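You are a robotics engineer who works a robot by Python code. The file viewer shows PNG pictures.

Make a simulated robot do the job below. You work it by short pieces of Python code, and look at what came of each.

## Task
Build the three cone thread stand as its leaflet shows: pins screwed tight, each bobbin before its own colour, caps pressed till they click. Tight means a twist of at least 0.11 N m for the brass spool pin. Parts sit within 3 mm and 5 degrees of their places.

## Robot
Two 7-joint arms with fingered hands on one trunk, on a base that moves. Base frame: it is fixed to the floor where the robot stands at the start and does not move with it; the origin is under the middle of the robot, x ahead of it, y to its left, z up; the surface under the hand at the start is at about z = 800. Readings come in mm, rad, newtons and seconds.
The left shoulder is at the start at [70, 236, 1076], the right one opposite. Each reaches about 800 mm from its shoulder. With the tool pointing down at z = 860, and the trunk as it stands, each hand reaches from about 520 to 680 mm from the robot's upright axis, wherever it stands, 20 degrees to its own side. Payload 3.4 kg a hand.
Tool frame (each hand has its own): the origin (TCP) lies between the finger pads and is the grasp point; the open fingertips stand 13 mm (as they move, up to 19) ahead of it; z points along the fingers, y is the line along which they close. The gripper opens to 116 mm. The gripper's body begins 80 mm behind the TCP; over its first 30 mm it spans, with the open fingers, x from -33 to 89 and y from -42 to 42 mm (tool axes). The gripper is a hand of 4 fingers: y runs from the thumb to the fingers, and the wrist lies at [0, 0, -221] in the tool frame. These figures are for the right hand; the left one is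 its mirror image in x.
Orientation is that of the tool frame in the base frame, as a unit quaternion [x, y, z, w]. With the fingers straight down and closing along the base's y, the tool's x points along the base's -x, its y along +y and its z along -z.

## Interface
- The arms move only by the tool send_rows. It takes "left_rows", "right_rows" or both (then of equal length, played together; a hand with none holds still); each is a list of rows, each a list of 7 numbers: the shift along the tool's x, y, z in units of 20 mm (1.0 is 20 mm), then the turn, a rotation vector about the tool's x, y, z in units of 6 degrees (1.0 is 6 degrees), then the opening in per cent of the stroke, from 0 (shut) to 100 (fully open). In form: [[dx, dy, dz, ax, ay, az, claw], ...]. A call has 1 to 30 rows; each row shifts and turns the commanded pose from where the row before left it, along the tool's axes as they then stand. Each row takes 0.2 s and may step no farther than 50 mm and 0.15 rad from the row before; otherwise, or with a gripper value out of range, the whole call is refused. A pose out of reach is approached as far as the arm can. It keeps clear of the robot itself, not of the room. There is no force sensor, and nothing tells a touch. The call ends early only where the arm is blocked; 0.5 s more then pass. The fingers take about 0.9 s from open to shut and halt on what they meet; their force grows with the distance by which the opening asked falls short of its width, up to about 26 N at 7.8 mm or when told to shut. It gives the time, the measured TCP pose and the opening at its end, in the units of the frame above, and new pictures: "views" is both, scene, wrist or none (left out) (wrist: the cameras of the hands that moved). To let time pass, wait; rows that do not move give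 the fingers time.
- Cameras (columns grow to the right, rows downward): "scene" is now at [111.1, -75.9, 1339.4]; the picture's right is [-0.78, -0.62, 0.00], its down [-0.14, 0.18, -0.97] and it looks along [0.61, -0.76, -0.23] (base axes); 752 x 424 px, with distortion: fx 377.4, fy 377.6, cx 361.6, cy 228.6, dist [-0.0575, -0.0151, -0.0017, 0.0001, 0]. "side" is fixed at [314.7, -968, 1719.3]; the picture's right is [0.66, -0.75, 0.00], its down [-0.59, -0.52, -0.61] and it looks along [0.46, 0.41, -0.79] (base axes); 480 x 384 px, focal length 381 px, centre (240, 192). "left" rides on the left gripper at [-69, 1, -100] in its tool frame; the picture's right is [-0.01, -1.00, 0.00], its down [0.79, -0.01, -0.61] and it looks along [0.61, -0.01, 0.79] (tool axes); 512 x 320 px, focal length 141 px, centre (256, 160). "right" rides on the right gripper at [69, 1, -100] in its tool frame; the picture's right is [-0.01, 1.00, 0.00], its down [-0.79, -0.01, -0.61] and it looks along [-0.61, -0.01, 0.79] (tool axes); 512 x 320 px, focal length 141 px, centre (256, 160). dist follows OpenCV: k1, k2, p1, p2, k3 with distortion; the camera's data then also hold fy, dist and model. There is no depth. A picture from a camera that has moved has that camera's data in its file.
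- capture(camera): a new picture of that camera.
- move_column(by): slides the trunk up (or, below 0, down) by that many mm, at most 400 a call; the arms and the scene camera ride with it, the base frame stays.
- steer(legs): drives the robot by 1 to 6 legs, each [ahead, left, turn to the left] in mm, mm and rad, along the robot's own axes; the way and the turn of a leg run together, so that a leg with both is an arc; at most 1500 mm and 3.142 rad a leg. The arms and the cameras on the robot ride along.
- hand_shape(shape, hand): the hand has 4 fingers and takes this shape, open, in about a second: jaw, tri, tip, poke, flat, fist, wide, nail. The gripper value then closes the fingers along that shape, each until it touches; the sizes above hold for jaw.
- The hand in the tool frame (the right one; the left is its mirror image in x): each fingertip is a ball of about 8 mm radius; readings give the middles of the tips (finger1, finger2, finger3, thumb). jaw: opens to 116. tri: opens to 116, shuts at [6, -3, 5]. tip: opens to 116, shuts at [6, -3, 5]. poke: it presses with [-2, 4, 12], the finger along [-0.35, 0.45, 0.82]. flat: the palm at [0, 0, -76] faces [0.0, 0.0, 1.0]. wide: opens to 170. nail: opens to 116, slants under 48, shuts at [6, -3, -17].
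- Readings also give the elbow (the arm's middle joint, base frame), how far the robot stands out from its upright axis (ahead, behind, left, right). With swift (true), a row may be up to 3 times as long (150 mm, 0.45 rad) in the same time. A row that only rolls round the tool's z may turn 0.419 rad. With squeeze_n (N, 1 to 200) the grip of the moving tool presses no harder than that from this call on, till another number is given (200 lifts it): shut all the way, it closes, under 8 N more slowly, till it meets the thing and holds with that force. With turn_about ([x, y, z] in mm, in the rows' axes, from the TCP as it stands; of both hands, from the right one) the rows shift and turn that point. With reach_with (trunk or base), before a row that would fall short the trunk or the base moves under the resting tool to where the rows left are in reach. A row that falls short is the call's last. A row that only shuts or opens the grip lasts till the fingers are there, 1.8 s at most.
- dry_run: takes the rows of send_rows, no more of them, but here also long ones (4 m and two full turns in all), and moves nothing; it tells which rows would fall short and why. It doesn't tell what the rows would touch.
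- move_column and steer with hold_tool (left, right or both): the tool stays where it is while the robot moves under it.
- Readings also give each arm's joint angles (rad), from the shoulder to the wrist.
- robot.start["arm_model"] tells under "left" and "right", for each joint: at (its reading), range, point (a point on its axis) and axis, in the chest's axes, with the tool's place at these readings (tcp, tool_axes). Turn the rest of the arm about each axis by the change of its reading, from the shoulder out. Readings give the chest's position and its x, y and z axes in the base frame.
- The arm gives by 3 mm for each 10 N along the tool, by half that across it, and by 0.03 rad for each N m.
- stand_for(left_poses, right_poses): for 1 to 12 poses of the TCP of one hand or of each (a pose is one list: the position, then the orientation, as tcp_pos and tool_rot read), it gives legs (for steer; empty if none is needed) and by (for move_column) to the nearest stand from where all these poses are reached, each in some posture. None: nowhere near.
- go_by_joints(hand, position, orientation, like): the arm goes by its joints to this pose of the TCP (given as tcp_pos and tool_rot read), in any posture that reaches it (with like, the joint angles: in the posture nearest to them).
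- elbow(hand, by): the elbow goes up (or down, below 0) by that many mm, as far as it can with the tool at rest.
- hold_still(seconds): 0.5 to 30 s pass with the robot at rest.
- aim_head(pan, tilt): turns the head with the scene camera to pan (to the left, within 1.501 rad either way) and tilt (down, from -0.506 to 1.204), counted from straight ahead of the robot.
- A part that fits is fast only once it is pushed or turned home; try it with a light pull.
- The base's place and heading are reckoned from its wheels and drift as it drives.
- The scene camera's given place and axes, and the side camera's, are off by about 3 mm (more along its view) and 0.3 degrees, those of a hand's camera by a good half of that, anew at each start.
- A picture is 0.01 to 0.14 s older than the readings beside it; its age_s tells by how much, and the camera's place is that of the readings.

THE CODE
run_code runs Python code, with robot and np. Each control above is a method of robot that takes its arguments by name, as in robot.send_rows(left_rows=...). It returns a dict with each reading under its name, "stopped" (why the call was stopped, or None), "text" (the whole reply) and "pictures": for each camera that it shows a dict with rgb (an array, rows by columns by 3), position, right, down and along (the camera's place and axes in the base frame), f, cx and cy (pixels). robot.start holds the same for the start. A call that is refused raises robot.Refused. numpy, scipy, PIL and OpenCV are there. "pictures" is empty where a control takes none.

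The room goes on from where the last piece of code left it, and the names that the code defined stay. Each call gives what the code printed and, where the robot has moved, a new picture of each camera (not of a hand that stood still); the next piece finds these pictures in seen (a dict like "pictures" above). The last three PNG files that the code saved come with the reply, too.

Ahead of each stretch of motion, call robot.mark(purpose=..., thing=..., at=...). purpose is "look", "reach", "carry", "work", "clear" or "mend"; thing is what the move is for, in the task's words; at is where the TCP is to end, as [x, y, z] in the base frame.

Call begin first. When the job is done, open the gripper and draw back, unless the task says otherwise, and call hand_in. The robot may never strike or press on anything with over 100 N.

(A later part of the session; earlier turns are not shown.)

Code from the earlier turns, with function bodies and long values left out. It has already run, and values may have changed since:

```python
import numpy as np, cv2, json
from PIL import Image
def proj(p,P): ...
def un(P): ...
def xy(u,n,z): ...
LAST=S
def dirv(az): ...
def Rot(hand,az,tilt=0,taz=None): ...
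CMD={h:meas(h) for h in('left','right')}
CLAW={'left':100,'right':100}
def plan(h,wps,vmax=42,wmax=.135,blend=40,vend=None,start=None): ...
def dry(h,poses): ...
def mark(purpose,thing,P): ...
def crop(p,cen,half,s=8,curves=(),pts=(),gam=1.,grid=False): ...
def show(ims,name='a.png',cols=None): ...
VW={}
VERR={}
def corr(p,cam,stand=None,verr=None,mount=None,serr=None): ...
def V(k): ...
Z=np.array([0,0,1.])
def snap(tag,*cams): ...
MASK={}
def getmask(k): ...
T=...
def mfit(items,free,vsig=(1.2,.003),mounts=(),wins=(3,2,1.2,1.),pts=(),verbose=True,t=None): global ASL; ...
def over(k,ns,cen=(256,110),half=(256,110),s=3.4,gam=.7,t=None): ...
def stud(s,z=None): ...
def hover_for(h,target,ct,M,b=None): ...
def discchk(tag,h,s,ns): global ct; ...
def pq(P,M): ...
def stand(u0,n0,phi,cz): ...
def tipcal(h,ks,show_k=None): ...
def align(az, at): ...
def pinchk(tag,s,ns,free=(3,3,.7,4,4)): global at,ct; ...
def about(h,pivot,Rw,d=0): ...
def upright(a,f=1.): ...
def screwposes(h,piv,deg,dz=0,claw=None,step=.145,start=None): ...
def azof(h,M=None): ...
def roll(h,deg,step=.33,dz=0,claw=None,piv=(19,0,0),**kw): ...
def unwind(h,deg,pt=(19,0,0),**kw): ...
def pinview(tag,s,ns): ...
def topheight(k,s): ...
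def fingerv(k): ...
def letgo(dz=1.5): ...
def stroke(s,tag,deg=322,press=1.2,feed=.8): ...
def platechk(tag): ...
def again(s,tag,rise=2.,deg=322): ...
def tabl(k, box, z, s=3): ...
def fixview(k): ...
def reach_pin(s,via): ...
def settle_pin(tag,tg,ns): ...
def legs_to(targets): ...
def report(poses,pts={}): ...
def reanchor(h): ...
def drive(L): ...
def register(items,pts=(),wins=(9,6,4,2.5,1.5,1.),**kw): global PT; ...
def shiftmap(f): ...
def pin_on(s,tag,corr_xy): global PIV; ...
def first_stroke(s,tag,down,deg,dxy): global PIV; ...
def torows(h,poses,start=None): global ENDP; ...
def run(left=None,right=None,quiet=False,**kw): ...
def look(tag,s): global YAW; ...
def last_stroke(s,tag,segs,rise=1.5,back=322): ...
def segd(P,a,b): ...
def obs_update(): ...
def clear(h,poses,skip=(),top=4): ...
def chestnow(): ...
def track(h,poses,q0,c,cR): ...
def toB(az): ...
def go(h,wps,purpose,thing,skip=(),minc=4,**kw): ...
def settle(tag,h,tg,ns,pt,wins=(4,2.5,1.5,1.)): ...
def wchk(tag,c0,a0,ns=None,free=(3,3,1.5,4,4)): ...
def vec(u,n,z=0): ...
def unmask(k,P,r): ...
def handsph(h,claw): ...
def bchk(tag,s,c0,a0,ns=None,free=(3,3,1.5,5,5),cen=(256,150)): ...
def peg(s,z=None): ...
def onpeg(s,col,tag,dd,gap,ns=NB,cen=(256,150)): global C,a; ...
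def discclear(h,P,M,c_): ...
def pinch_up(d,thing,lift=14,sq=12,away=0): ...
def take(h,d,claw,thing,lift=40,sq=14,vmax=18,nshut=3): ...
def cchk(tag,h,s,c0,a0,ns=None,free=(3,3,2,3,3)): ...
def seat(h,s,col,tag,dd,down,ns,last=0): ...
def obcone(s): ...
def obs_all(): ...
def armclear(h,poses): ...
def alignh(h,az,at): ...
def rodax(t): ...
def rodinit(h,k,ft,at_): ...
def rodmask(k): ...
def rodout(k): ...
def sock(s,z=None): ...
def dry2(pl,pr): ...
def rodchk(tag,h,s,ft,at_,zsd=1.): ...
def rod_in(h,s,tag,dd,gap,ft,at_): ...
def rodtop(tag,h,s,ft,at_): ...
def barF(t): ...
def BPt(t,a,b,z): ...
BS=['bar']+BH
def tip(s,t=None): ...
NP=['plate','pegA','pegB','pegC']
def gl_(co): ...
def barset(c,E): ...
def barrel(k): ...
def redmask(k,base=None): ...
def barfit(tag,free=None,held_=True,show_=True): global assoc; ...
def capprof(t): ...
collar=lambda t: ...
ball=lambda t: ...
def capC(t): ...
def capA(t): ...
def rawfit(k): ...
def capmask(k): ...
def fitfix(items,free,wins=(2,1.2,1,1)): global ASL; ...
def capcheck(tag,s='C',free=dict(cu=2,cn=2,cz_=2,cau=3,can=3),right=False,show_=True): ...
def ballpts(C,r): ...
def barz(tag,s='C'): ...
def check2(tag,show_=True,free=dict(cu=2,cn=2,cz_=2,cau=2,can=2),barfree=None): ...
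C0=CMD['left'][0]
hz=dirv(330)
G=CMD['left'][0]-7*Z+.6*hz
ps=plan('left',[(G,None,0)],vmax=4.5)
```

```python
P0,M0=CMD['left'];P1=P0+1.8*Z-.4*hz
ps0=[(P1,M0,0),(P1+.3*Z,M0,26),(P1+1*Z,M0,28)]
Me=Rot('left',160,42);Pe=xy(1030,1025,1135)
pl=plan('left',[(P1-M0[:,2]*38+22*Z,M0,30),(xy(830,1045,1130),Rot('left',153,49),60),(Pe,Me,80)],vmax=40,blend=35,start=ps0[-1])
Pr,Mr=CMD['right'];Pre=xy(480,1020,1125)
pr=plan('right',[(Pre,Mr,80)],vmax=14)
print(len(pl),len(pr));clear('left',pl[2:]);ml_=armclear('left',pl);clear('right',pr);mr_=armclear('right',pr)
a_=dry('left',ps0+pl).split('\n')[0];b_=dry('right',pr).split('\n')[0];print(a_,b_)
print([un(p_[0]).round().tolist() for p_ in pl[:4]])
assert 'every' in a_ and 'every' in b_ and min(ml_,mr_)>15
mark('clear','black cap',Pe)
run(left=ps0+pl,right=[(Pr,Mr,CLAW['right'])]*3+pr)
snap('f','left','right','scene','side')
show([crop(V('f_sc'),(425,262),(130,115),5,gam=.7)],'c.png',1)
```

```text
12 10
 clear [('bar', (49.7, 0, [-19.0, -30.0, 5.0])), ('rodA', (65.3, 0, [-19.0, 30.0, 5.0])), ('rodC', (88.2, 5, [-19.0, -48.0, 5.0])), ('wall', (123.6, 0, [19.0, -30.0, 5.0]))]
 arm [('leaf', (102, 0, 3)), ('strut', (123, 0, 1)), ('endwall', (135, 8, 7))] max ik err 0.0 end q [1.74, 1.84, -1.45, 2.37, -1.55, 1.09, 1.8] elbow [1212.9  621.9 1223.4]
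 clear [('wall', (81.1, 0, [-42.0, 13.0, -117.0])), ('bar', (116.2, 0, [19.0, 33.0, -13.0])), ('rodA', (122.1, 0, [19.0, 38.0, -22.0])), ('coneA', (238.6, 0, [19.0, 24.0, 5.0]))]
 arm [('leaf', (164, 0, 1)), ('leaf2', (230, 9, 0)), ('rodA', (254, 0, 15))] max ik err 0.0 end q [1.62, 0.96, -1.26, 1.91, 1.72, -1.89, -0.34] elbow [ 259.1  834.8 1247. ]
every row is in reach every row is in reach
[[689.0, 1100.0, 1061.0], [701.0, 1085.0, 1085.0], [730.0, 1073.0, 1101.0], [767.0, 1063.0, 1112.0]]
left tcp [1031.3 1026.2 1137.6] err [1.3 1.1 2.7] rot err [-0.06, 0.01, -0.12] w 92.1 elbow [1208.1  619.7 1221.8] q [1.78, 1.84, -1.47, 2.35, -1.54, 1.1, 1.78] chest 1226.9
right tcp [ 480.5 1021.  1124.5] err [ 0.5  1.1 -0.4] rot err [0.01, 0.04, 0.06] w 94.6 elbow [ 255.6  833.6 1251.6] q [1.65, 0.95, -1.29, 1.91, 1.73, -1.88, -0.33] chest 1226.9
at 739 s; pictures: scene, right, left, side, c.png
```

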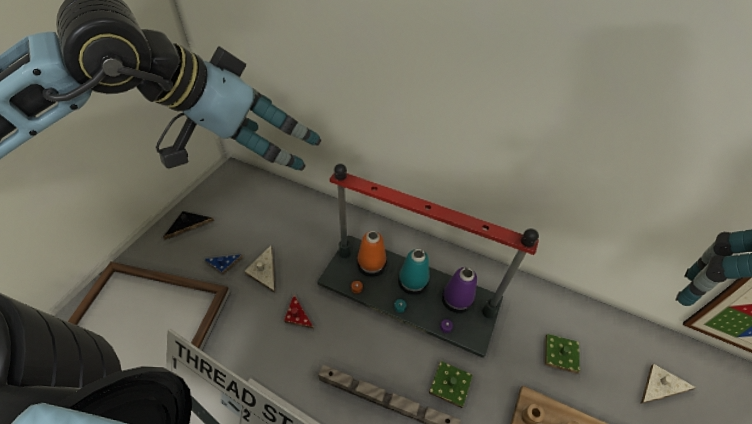

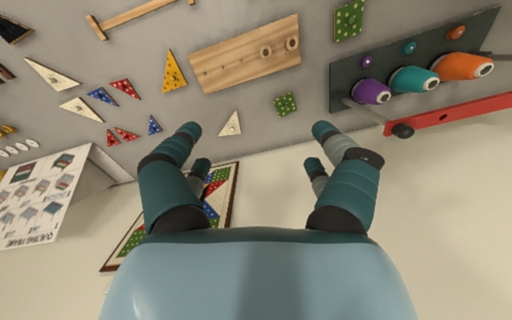

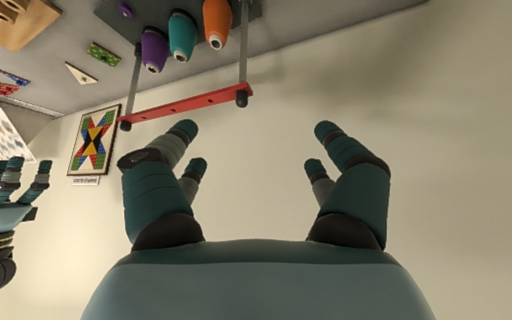

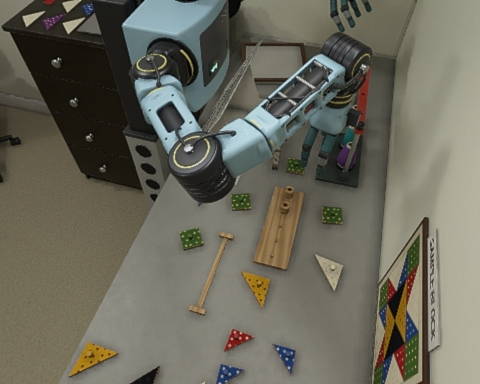

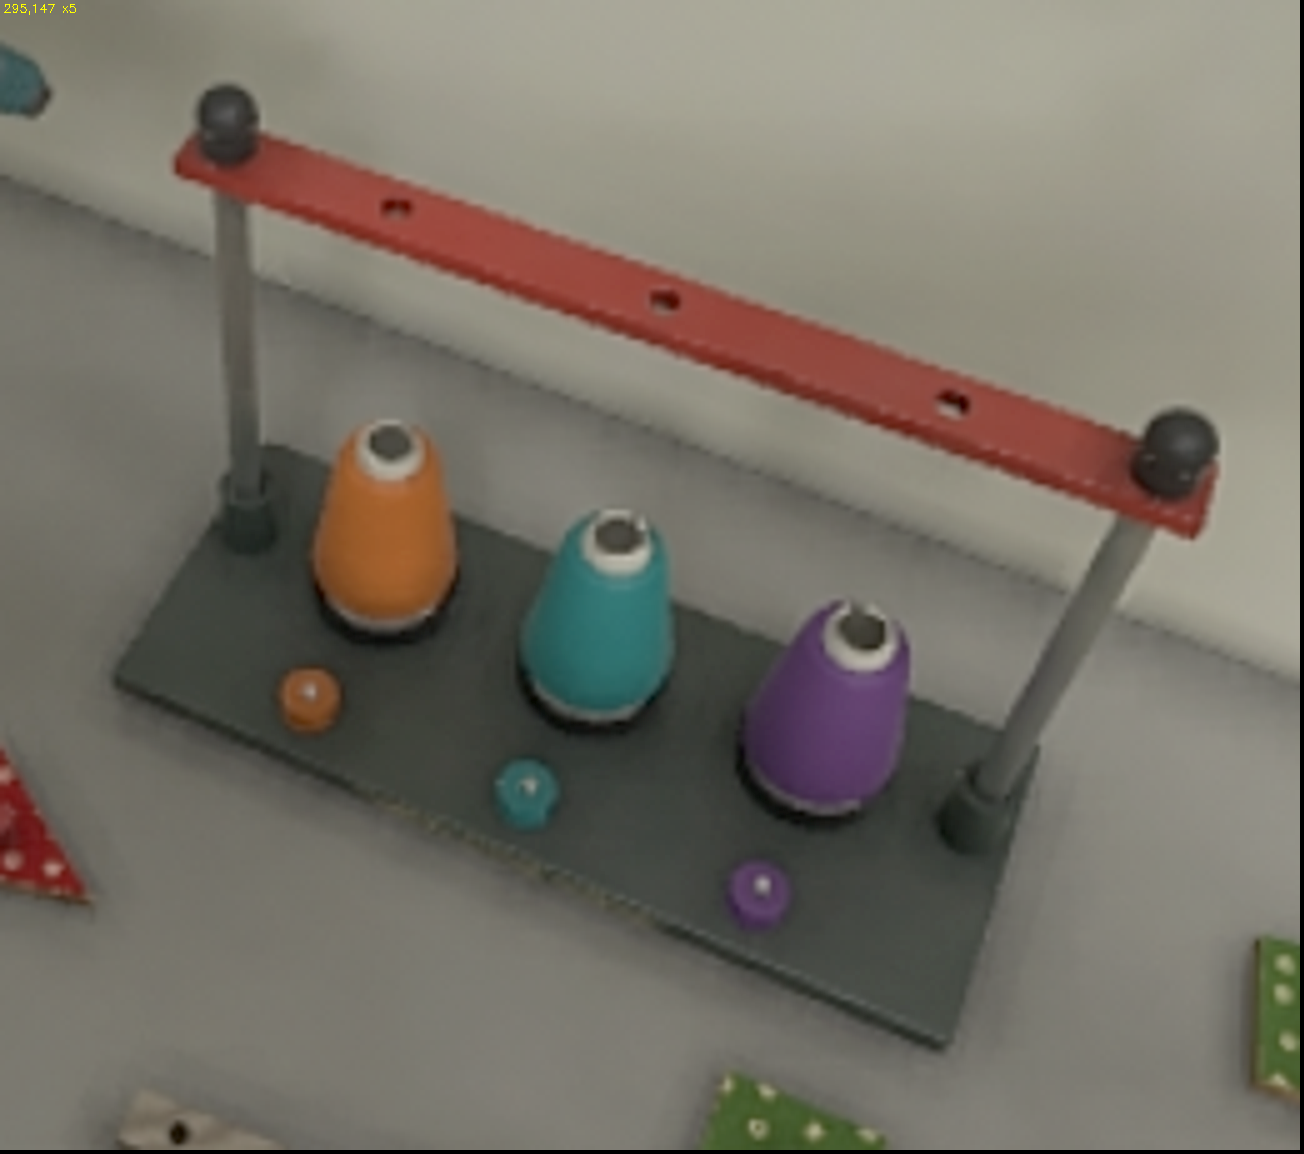

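```python
kl,kr,ks='f_le','f_ri','f_sc'
t=dict(T)
for k in (kl,kr,ks):
    m=getmask(k).copy();p=V(k)
    for sg in (1,-1):
        c_=BPt(T,sg*T['Bs'],0,11);q=proj(p,c_).ravel();cv2.circle(m,(int(q[0]),int(q[1])),int(15*p['f']/((c_-p['position'])@p['along'])+1),1,-1)
    MASK[k]=m
mfit({kl:BS+NP,kr:BS+NP,ks:BS+['plate']},dict(Bu=1,Bn=1,Byaw=.3,Bz=3,Bp=1,Br=1),vsig=(1.5,.002),wins=(3,2,1.2,1,1),t=t)
for s,sg in (('A',-1),('C',1)):
    h_=BPt(t,sg*t['Bs'],0,0);c0=un(h_);T.update(cu=c0[0],cn=c0[1],cz_=c0[2]+1,cau=0.,can=0.)
    for k in (kl,kr,ks): MASK[k]=capmask(k)
    fitfix({k:['cp'] for k in (kl,kr,ks)},dict(cu=2,cn=2,cz_=2,cau=3,can=3));print(s,'hole',c0,'cap',un(capC(T)),'socket',un(sock(s,801.35)))
ASL=[]
show([over(ks,['KA','KB','KC','bobA','bobB','bobC','plate'],(412,290),(100,70),5),over(kr,['KA','KB','KC','bobA','bobB','bobC'],(420,75),(90,70),5)],'c.png',2)
import os,glob;print([f for f in glob.glob('*.png')]);print([k for k in VW if 'leaf' in k.lower() or k[0] in 'lL'][:30])
```

```text
med 0.106 n 835 Bu=834.53±0.27 Bn=1097.41±0.32 Byaw=-1.58±0.14 Bz=1021.99±0.37 Bp=0.21±0.14 Br=-0.19±0.43
  verr f_le [ 0.2 -0.8 -1.1] [-0.07, 0.05, -0.06]
  verr f_ri [-0.2 -1.9  1.4] [0.07, 0.1, 0.05]
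  verr f_sc [-0.8  0.5  0.6] [-0.05, -0.05, 0.03]
med 0.21 n 155 cu=687.12±0.25 cn=1102.02±0.28 cz_=1022.66±0.19 cau=0.28±1.39 can=0.99±1.54
  verr _f_le [0. 0. 0.] [-0.0, -0.0, 0.0]
  verr _f_ri [ 0. -0. -0.] [0.0, -0.0, 0.0]
  verr _f_sc [-0. -0. -0.] [-0.0, 0.0, -0.0]
A hole [ 686.9 1101.5 1021.5] cap [ 687.1 1102.  1022.7] socket [ 686.2 1102.6 1602.7]
med 0.154 n 102 cu=981.90±0.27 cn=1094.06±0.39 cz_=1023.54±0.27 cau=0.39±1.55 can=0.48±2.09
  verr _f_le [-0.  0.  0.] [-0.0, 0.0, -0.0]
  verr _f_ri [0. 0. 0.] [0.0, 0.0, 0.0]
  verr _f_sc [ 0. -0. -0.] [0.0, 0.0, 0.0]
C hole [ 982.2 1093.3 1022.5] cap [ 981.9 1094.1 1023.5] socket [ 981.8 1095.4 1602.7]
['a.png', 'c.png', 'b.png']
['L2', 'l_le']
at 739 s; pictures: c.png
```

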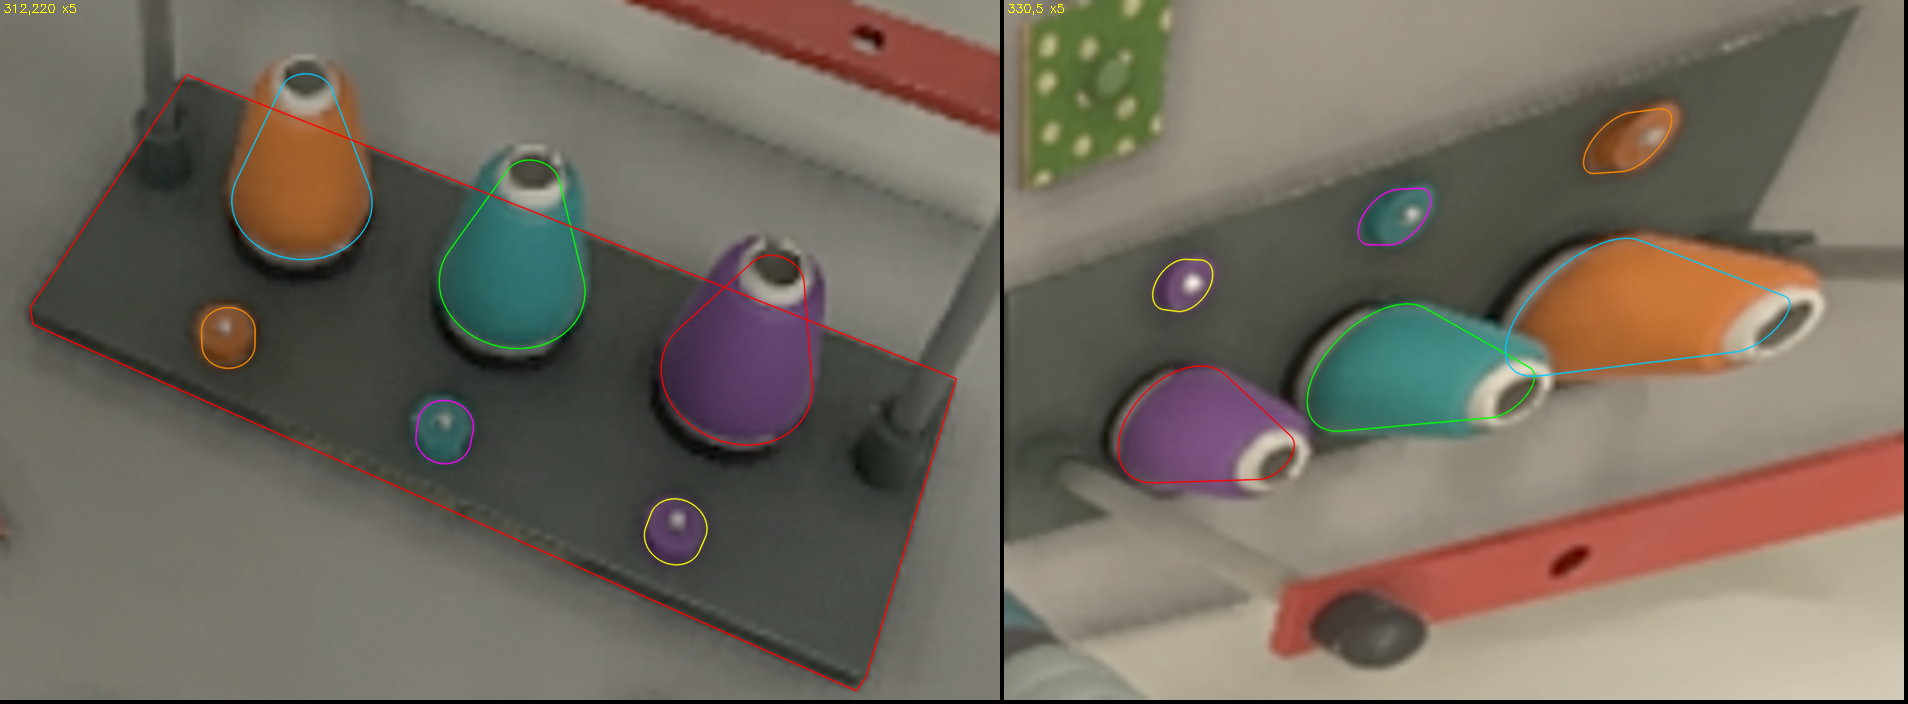

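```python
for k in ('k2_sc','m0_sc','m2_sc','f_sc'):
    t=dict(T,Bu=834.4,Bn=1097.6,Byaw=-1.45,Bz=1020.8,Bp=.18,Br=.5);m=np.zeros((424,752),np.uint8);p=V(k)
    for sg in (1,-1):
        c_=BPt(T,sg*T['Bs'],0,11);q=proj(p,c_).ravel();cv2.circle(m,(int(q[0]),int(q[1])),int(15*p['f']/((c_-p['position'])@p['along'])+1),1,-1)
    MASK[k]=m;VERR[k]=VERR['k2_sc'].copy() if k!='k2_sc' else VERR[k]
    mfit({k:['plate','bobA','bobB','bobC']},{},vsig=(1.5,.0005),wins=(3,2,1.2,1,1),t=t,verbose=False)
    p_,cam,st=VW[k];VW['_q']=(dict(corr(p_,cam,st,VERR[k].copy(),np.zeros(6))),cam,None);MASK['_q']=m;VERR['_q']=np.zeros(6)
    mfit({'_q':BS},dict(Bu=2,Bn=1,Bz=3,Bp=1),vsig=(1e-3,1e-6),wins=(3,2,1.2,1,1),t=t,verbose=False)
    print(k,un(BPt(t,-t['Bs'],0,0)),un(BPt(t,t['Bs'],0,0)))
im=np.asarray(VW['L2'][0]['rgb']).astype(np.uint8);print(im.shape)
Image.fromarray(im).resize((im.shape[1]*2,im.shape[0]*2),Image.BICUBIC).save('a.png')
```

```text
k2_sc [ 686.7 1101.9 1019.9] [ 981.9 1094.4 1020.6]
m0_sc [ 686.4 1101.9 1020. ] [ 981.6 1094.4 1020.7]
m2_sc [ 686.5 1101.7 1020. ] [ 981.8 1094.3 1020.8]
f_sc [ 686.4 1102.3 1019.3] [ 981.7 1094.9 1019.8]
(320, 512, 3)
at 739 s; pictures: a.png
```

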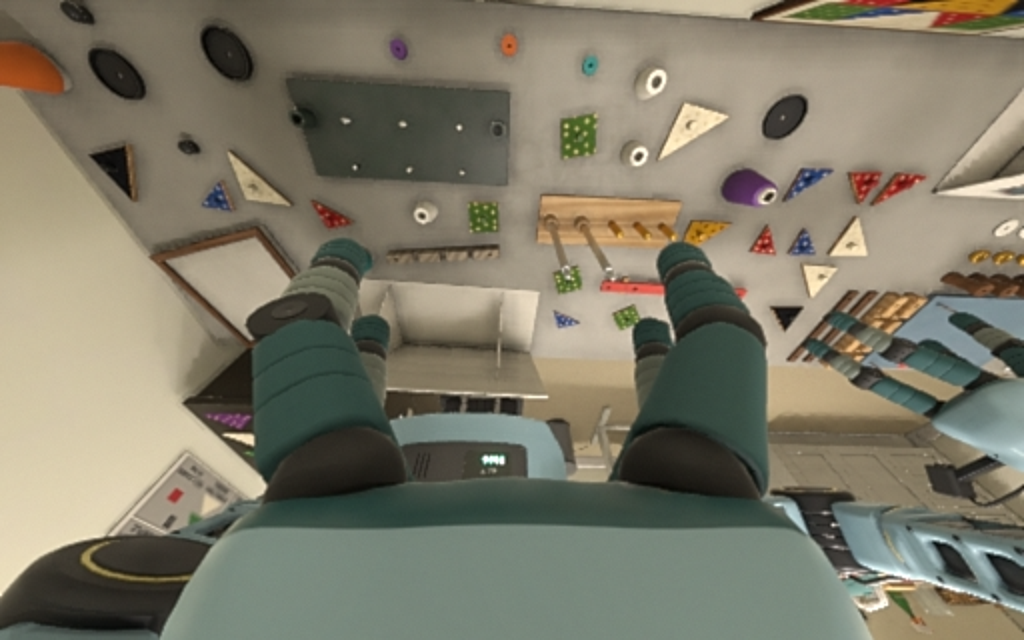

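```python
LC=xy(790,735,950);best=[]
cands={k:VW[k][0] for k in VW if not k.startswith('_')}
for n_,v in list(globals().items()):
    if isinstance(v,dict) and 'rgb' in v and 'position' in v: cands['g:'+n_]=v
for k,p in cands.items():
    dv=LC-np.array(p['position']);dep=dv@np.array(p['along'])
    if dep>100 and un(np.array(p['position']))[1]<650 and np.asarray(p['rgb']).shape[1]==752:
        q=proj(p,LC).ravel()
        if 60<q[0]<690 and 60<q[1]<370: best.append((round(dep),k,q.round().tolist(),un(np.array(p['position'])).round().tolist()))
print(sorted(best)[:12])
if best:
    ims=[crop(cands[k],q,(150,100),3,gam=.9) for _,k,q,_ in sorted(best,key=lambda b:b[3][1])[:1]+sorted(best)[:1]];show(ims,'c.png',2)
```

```text
[(591, 'g:W1c', [352.0, 215.0], [601.0, 436.0, 1423.0]), (594, 'W1', [350.0, 217.0], [598.0, 436.0, 1427.0]), (594, 'g:W1', [350.0, 217.0], [598.0, 436.0, 1427.0]), (841, 'g:sc', [121.0, 315.0], [69.0, 116.0, 1339.0]), (841, 'sc', [121.0, 315.0], [69.0, 116.0, 1339.0])]
at 739 s; pictures: c.png
```

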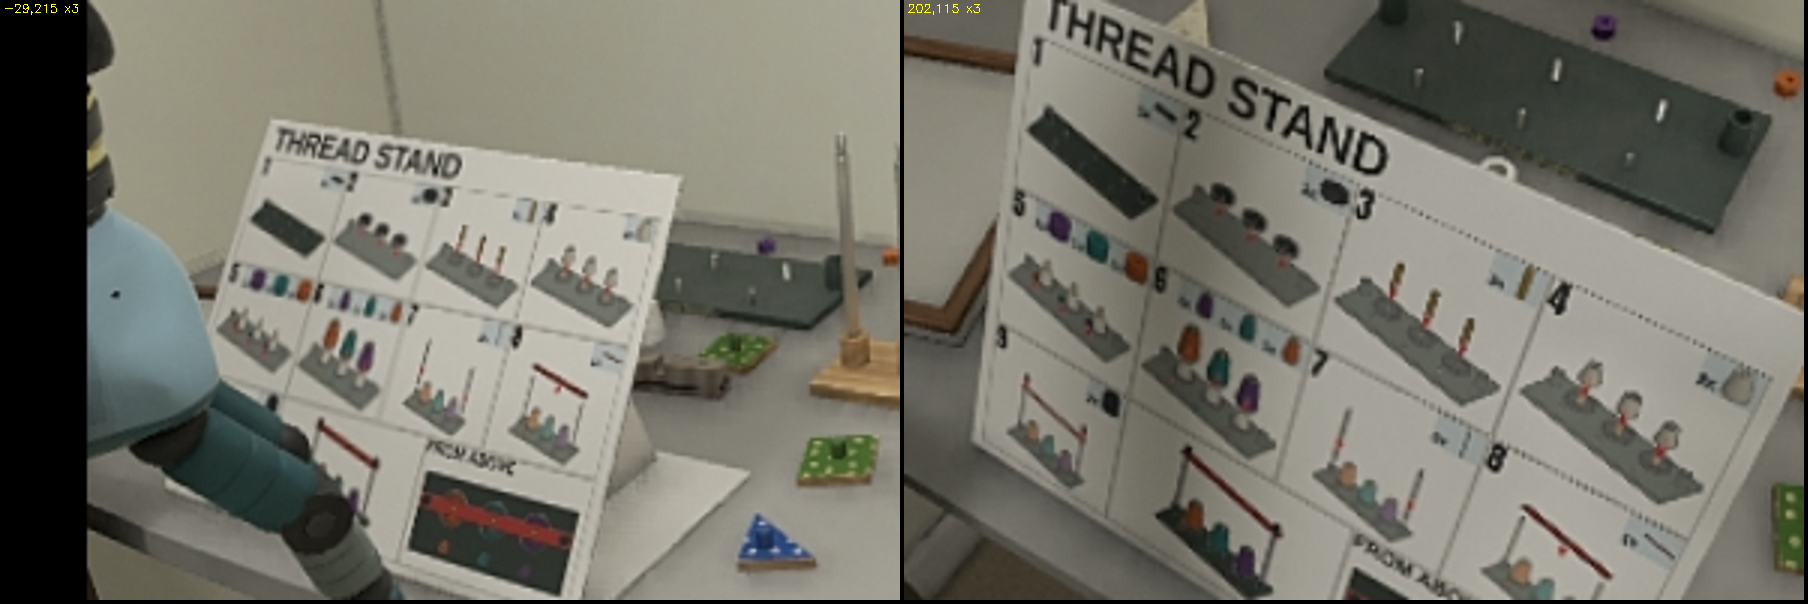

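Request:
hand_in()

```text
Handed in.
```

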